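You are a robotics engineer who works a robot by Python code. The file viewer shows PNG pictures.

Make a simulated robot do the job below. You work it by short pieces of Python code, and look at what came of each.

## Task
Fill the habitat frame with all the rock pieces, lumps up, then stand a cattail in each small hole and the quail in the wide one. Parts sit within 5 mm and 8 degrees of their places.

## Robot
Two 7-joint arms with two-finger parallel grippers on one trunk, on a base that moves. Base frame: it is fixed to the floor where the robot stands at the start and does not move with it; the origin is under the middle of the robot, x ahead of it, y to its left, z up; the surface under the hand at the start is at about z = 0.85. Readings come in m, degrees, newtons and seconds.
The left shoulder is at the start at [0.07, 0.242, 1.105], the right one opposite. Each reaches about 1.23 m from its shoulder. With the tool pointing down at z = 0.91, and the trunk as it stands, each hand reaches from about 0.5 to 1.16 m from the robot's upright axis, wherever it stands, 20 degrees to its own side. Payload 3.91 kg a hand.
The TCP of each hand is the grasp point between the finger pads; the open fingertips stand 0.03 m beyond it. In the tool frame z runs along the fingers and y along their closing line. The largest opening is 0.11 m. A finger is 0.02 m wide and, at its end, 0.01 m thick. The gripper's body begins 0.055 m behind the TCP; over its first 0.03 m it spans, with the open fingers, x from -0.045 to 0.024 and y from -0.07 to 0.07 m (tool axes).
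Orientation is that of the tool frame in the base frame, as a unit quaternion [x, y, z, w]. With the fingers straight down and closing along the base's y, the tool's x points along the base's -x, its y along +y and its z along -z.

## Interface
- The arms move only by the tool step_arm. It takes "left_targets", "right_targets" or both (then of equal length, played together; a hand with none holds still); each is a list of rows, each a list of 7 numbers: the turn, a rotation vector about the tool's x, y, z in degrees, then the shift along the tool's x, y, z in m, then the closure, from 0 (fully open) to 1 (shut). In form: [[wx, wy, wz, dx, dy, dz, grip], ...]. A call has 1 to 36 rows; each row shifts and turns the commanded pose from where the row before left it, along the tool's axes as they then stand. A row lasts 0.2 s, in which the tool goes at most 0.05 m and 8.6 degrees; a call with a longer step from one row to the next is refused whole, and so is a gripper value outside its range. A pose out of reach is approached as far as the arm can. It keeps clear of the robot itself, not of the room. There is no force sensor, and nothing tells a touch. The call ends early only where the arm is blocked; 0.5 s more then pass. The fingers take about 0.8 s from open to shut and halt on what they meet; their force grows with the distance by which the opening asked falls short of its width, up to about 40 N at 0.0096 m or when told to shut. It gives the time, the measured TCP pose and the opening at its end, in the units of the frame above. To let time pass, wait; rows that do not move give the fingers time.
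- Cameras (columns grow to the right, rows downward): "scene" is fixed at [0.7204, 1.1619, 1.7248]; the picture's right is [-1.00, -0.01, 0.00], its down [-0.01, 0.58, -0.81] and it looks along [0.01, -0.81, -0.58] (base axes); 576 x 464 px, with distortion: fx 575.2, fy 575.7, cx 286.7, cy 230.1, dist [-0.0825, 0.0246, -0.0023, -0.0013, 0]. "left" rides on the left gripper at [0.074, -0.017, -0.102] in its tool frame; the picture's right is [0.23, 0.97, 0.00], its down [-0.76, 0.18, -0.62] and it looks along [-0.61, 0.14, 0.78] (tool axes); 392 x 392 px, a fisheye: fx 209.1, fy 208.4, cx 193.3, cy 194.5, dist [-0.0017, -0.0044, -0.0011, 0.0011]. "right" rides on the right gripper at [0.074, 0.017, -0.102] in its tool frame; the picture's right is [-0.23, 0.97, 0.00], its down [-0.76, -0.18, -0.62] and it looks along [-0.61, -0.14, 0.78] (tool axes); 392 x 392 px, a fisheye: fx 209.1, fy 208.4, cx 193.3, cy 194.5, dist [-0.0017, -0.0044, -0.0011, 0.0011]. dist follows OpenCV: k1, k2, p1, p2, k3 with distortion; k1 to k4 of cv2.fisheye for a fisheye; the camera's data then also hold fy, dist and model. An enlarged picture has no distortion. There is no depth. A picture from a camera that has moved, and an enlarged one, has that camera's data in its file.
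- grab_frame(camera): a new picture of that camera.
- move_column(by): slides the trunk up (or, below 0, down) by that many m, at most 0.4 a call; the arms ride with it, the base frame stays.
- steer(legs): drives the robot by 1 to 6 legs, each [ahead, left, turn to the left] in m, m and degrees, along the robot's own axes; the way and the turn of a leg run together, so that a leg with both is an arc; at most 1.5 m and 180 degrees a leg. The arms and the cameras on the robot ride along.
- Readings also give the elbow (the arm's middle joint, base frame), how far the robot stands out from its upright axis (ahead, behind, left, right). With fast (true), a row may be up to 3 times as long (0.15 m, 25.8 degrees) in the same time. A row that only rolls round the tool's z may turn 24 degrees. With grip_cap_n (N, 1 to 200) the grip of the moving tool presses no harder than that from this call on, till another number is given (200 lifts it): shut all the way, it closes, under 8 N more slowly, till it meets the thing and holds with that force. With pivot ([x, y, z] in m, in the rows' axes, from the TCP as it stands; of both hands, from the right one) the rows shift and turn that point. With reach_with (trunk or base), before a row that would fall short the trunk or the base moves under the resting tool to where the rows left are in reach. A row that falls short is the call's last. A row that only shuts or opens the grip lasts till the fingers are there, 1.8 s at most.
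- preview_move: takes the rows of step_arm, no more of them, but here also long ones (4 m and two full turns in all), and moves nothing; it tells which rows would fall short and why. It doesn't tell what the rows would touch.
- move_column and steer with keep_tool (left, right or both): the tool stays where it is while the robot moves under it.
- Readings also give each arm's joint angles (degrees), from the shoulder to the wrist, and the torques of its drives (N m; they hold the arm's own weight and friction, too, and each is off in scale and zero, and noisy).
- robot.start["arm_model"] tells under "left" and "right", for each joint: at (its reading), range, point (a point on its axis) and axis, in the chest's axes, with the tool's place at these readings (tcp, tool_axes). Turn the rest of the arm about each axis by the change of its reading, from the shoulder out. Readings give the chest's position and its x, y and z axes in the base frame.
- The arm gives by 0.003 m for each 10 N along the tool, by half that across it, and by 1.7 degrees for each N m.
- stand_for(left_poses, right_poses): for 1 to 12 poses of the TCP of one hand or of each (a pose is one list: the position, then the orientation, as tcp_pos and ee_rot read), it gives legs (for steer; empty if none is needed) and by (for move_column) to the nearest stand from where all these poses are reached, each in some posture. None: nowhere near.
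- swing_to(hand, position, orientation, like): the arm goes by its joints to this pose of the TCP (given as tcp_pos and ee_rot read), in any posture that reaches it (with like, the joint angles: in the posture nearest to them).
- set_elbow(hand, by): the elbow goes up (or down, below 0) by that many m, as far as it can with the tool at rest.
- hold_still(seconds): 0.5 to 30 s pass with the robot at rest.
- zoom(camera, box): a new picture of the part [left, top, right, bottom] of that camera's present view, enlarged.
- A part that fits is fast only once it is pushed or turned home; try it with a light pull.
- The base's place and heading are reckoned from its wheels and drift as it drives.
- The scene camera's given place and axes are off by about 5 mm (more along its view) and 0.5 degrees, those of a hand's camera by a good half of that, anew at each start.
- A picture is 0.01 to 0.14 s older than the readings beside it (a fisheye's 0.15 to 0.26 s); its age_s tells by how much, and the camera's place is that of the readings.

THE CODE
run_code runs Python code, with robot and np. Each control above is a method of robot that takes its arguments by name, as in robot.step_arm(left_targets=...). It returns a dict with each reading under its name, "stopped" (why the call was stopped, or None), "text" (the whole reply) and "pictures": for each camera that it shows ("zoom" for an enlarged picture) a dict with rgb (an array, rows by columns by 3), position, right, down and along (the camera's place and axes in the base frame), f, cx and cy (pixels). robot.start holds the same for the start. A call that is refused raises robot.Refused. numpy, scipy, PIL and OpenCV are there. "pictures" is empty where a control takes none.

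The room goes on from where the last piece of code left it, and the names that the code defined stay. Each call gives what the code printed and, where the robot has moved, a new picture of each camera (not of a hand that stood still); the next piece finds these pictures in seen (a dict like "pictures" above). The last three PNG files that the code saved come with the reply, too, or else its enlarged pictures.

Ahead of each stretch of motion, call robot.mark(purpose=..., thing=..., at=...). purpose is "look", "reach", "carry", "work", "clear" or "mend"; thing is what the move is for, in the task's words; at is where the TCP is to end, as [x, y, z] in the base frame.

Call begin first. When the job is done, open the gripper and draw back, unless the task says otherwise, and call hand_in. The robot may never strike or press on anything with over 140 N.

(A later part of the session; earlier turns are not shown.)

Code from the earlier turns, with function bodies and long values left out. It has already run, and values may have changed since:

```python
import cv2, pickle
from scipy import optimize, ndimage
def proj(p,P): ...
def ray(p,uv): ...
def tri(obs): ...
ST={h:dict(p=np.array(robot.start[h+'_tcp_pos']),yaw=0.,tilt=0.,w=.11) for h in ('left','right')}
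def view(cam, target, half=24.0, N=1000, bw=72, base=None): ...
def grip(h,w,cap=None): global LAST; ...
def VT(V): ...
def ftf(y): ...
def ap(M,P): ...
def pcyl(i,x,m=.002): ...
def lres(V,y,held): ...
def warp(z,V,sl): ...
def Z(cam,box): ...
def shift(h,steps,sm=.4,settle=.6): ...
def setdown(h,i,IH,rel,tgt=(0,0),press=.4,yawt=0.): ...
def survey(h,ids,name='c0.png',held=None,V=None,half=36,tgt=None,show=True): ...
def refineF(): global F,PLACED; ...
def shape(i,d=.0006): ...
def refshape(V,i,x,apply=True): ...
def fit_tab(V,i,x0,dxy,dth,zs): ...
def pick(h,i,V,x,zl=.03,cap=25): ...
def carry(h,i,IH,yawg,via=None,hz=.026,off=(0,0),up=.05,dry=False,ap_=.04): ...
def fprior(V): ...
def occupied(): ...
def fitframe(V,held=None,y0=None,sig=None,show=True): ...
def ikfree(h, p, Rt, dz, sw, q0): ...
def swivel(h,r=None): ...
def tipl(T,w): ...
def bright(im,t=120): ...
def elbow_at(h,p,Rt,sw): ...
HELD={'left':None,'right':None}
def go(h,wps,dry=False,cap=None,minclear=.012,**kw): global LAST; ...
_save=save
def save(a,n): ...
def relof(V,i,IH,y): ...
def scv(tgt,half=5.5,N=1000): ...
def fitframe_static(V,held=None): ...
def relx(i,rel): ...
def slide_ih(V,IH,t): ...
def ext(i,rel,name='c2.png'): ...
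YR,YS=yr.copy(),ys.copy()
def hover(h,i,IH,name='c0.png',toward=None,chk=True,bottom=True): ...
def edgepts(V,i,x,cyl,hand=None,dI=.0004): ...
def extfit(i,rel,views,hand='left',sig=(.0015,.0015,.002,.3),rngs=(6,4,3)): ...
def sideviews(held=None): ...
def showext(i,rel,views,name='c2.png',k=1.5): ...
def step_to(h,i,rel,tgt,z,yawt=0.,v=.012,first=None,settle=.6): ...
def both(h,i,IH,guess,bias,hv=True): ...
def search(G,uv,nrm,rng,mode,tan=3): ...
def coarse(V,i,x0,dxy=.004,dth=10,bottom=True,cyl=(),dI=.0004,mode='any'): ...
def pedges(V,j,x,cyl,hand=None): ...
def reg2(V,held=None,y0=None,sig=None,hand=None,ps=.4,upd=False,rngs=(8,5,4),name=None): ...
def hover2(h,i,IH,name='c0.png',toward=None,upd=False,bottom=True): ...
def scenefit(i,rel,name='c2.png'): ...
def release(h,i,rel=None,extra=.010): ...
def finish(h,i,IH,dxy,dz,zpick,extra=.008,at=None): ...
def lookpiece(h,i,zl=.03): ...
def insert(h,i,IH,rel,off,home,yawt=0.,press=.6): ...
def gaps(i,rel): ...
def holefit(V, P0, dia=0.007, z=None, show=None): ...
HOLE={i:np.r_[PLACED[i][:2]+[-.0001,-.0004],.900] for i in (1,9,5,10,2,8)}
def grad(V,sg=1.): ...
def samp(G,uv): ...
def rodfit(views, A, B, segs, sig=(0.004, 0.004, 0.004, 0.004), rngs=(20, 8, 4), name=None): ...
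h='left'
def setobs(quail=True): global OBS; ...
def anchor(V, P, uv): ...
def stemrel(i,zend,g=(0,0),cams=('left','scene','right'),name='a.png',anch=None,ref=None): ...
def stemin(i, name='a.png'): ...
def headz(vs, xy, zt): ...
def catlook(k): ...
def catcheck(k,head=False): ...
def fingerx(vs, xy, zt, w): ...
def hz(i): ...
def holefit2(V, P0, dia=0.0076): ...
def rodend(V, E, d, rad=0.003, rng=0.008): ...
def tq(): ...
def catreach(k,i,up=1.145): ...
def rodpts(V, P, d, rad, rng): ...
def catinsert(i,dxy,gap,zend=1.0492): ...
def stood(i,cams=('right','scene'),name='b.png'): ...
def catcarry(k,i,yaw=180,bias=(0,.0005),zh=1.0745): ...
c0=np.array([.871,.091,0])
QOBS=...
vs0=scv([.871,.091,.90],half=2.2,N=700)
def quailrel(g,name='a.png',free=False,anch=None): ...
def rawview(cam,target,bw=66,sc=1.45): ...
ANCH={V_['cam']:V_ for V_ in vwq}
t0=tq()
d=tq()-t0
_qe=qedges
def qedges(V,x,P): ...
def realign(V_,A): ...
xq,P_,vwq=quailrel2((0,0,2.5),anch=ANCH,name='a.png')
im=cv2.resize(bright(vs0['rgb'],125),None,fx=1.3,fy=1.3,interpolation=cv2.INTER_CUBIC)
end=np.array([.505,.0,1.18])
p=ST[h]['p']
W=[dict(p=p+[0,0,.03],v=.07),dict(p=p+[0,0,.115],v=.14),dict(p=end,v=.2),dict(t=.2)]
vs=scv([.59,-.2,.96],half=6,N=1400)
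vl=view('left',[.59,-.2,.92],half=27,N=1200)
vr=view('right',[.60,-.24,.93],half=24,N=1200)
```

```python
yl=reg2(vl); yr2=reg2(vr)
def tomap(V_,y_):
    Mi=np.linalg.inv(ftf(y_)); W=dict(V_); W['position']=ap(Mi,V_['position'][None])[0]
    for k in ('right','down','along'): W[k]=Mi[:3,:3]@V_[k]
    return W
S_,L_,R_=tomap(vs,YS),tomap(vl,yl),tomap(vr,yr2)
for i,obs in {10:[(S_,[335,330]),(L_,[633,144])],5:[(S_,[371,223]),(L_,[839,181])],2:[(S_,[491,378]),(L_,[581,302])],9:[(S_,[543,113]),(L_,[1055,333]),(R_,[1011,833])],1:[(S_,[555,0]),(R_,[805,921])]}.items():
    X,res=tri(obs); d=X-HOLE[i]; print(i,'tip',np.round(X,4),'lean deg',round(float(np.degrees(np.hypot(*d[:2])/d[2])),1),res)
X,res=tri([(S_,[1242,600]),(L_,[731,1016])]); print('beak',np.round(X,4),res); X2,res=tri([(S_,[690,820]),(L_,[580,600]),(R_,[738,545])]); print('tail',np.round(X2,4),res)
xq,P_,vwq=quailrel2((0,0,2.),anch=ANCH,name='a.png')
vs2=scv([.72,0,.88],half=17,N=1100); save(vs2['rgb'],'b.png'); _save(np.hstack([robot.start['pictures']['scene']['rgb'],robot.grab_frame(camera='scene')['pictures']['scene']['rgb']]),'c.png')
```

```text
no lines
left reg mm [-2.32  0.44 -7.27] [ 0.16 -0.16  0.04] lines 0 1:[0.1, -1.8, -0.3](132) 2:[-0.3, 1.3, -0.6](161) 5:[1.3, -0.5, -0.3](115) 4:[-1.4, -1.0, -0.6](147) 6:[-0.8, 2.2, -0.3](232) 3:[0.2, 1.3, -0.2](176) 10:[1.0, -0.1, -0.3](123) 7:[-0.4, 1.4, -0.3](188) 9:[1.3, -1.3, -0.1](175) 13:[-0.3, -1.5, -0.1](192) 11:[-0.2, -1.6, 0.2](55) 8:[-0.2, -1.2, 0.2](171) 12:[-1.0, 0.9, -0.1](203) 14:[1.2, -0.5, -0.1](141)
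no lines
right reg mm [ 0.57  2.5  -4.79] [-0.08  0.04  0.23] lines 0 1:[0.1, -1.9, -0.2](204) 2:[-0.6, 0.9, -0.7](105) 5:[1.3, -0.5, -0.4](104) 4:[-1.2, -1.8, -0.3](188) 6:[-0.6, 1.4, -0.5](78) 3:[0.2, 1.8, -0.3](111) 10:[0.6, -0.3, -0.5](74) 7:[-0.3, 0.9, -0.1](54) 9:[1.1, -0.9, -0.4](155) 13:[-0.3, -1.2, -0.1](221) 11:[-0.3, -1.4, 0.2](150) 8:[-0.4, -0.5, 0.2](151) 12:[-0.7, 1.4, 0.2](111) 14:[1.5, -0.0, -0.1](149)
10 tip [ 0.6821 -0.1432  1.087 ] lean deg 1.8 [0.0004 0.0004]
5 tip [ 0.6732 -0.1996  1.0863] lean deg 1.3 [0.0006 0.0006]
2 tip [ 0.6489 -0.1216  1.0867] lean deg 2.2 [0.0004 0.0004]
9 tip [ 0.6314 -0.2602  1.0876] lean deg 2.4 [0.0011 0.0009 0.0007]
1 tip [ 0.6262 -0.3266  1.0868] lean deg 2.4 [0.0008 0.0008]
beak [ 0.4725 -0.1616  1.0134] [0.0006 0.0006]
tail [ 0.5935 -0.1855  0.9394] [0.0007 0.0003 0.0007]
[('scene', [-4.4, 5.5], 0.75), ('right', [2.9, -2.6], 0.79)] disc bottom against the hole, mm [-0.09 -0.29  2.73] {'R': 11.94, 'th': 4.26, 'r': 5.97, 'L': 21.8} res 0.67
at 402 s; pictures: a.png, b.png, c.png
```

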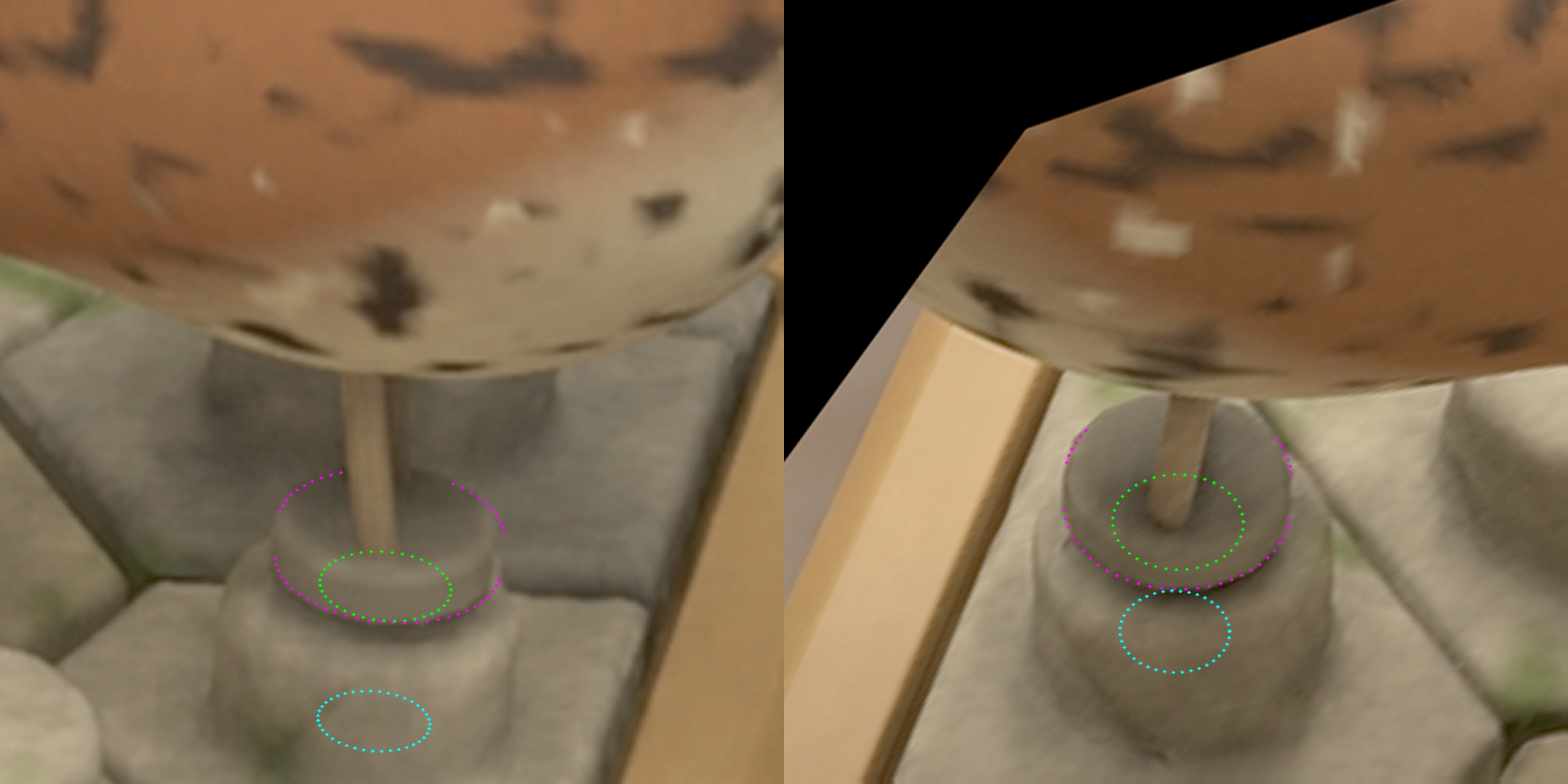

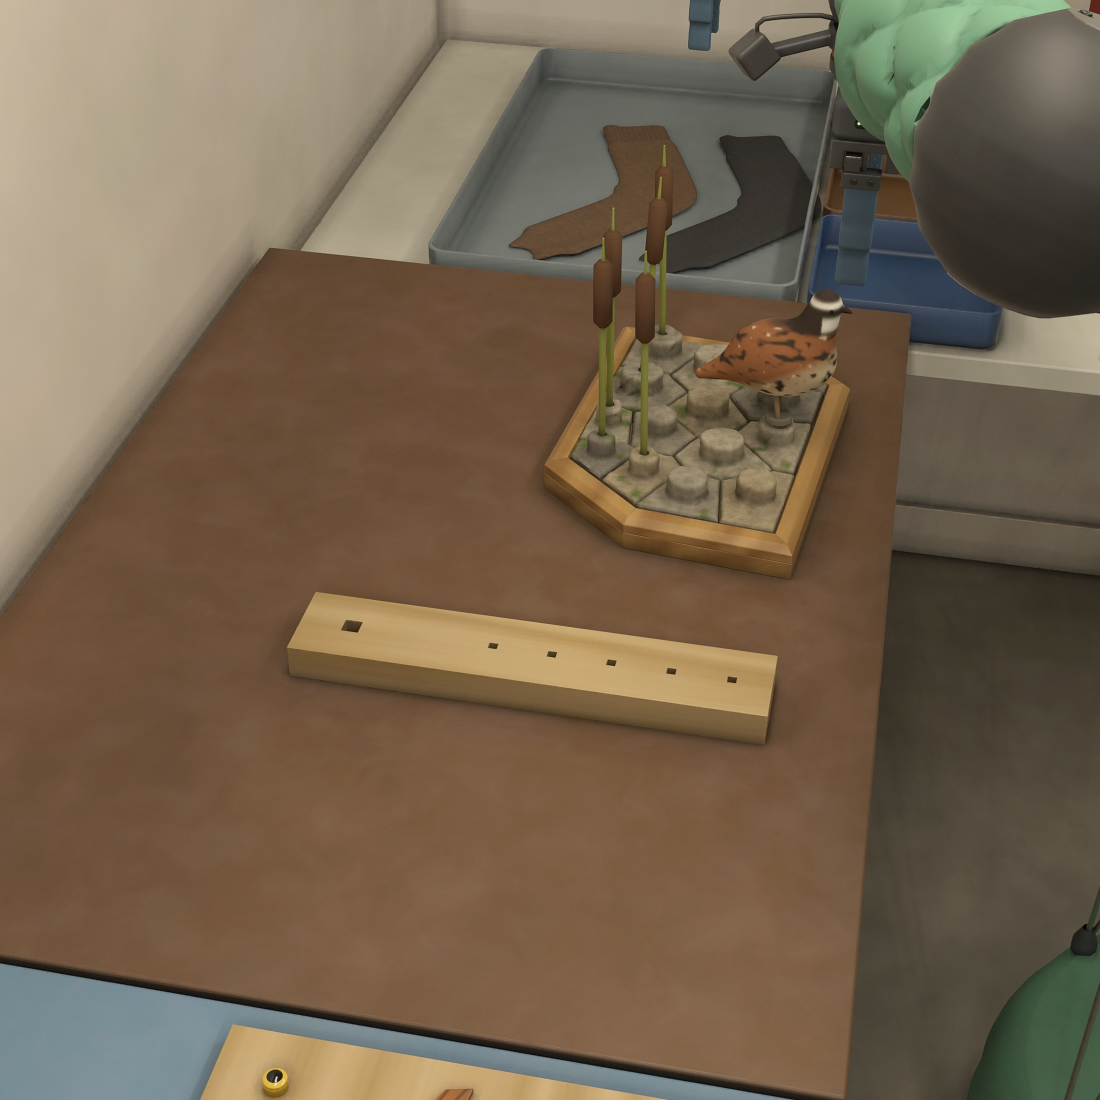

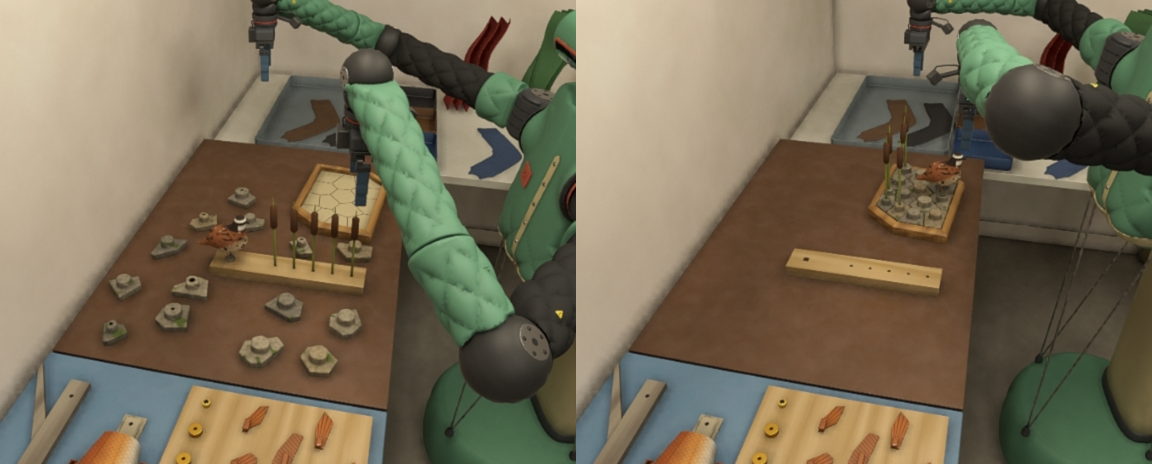

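Request:
hand_in()

```text
Handed in.
```

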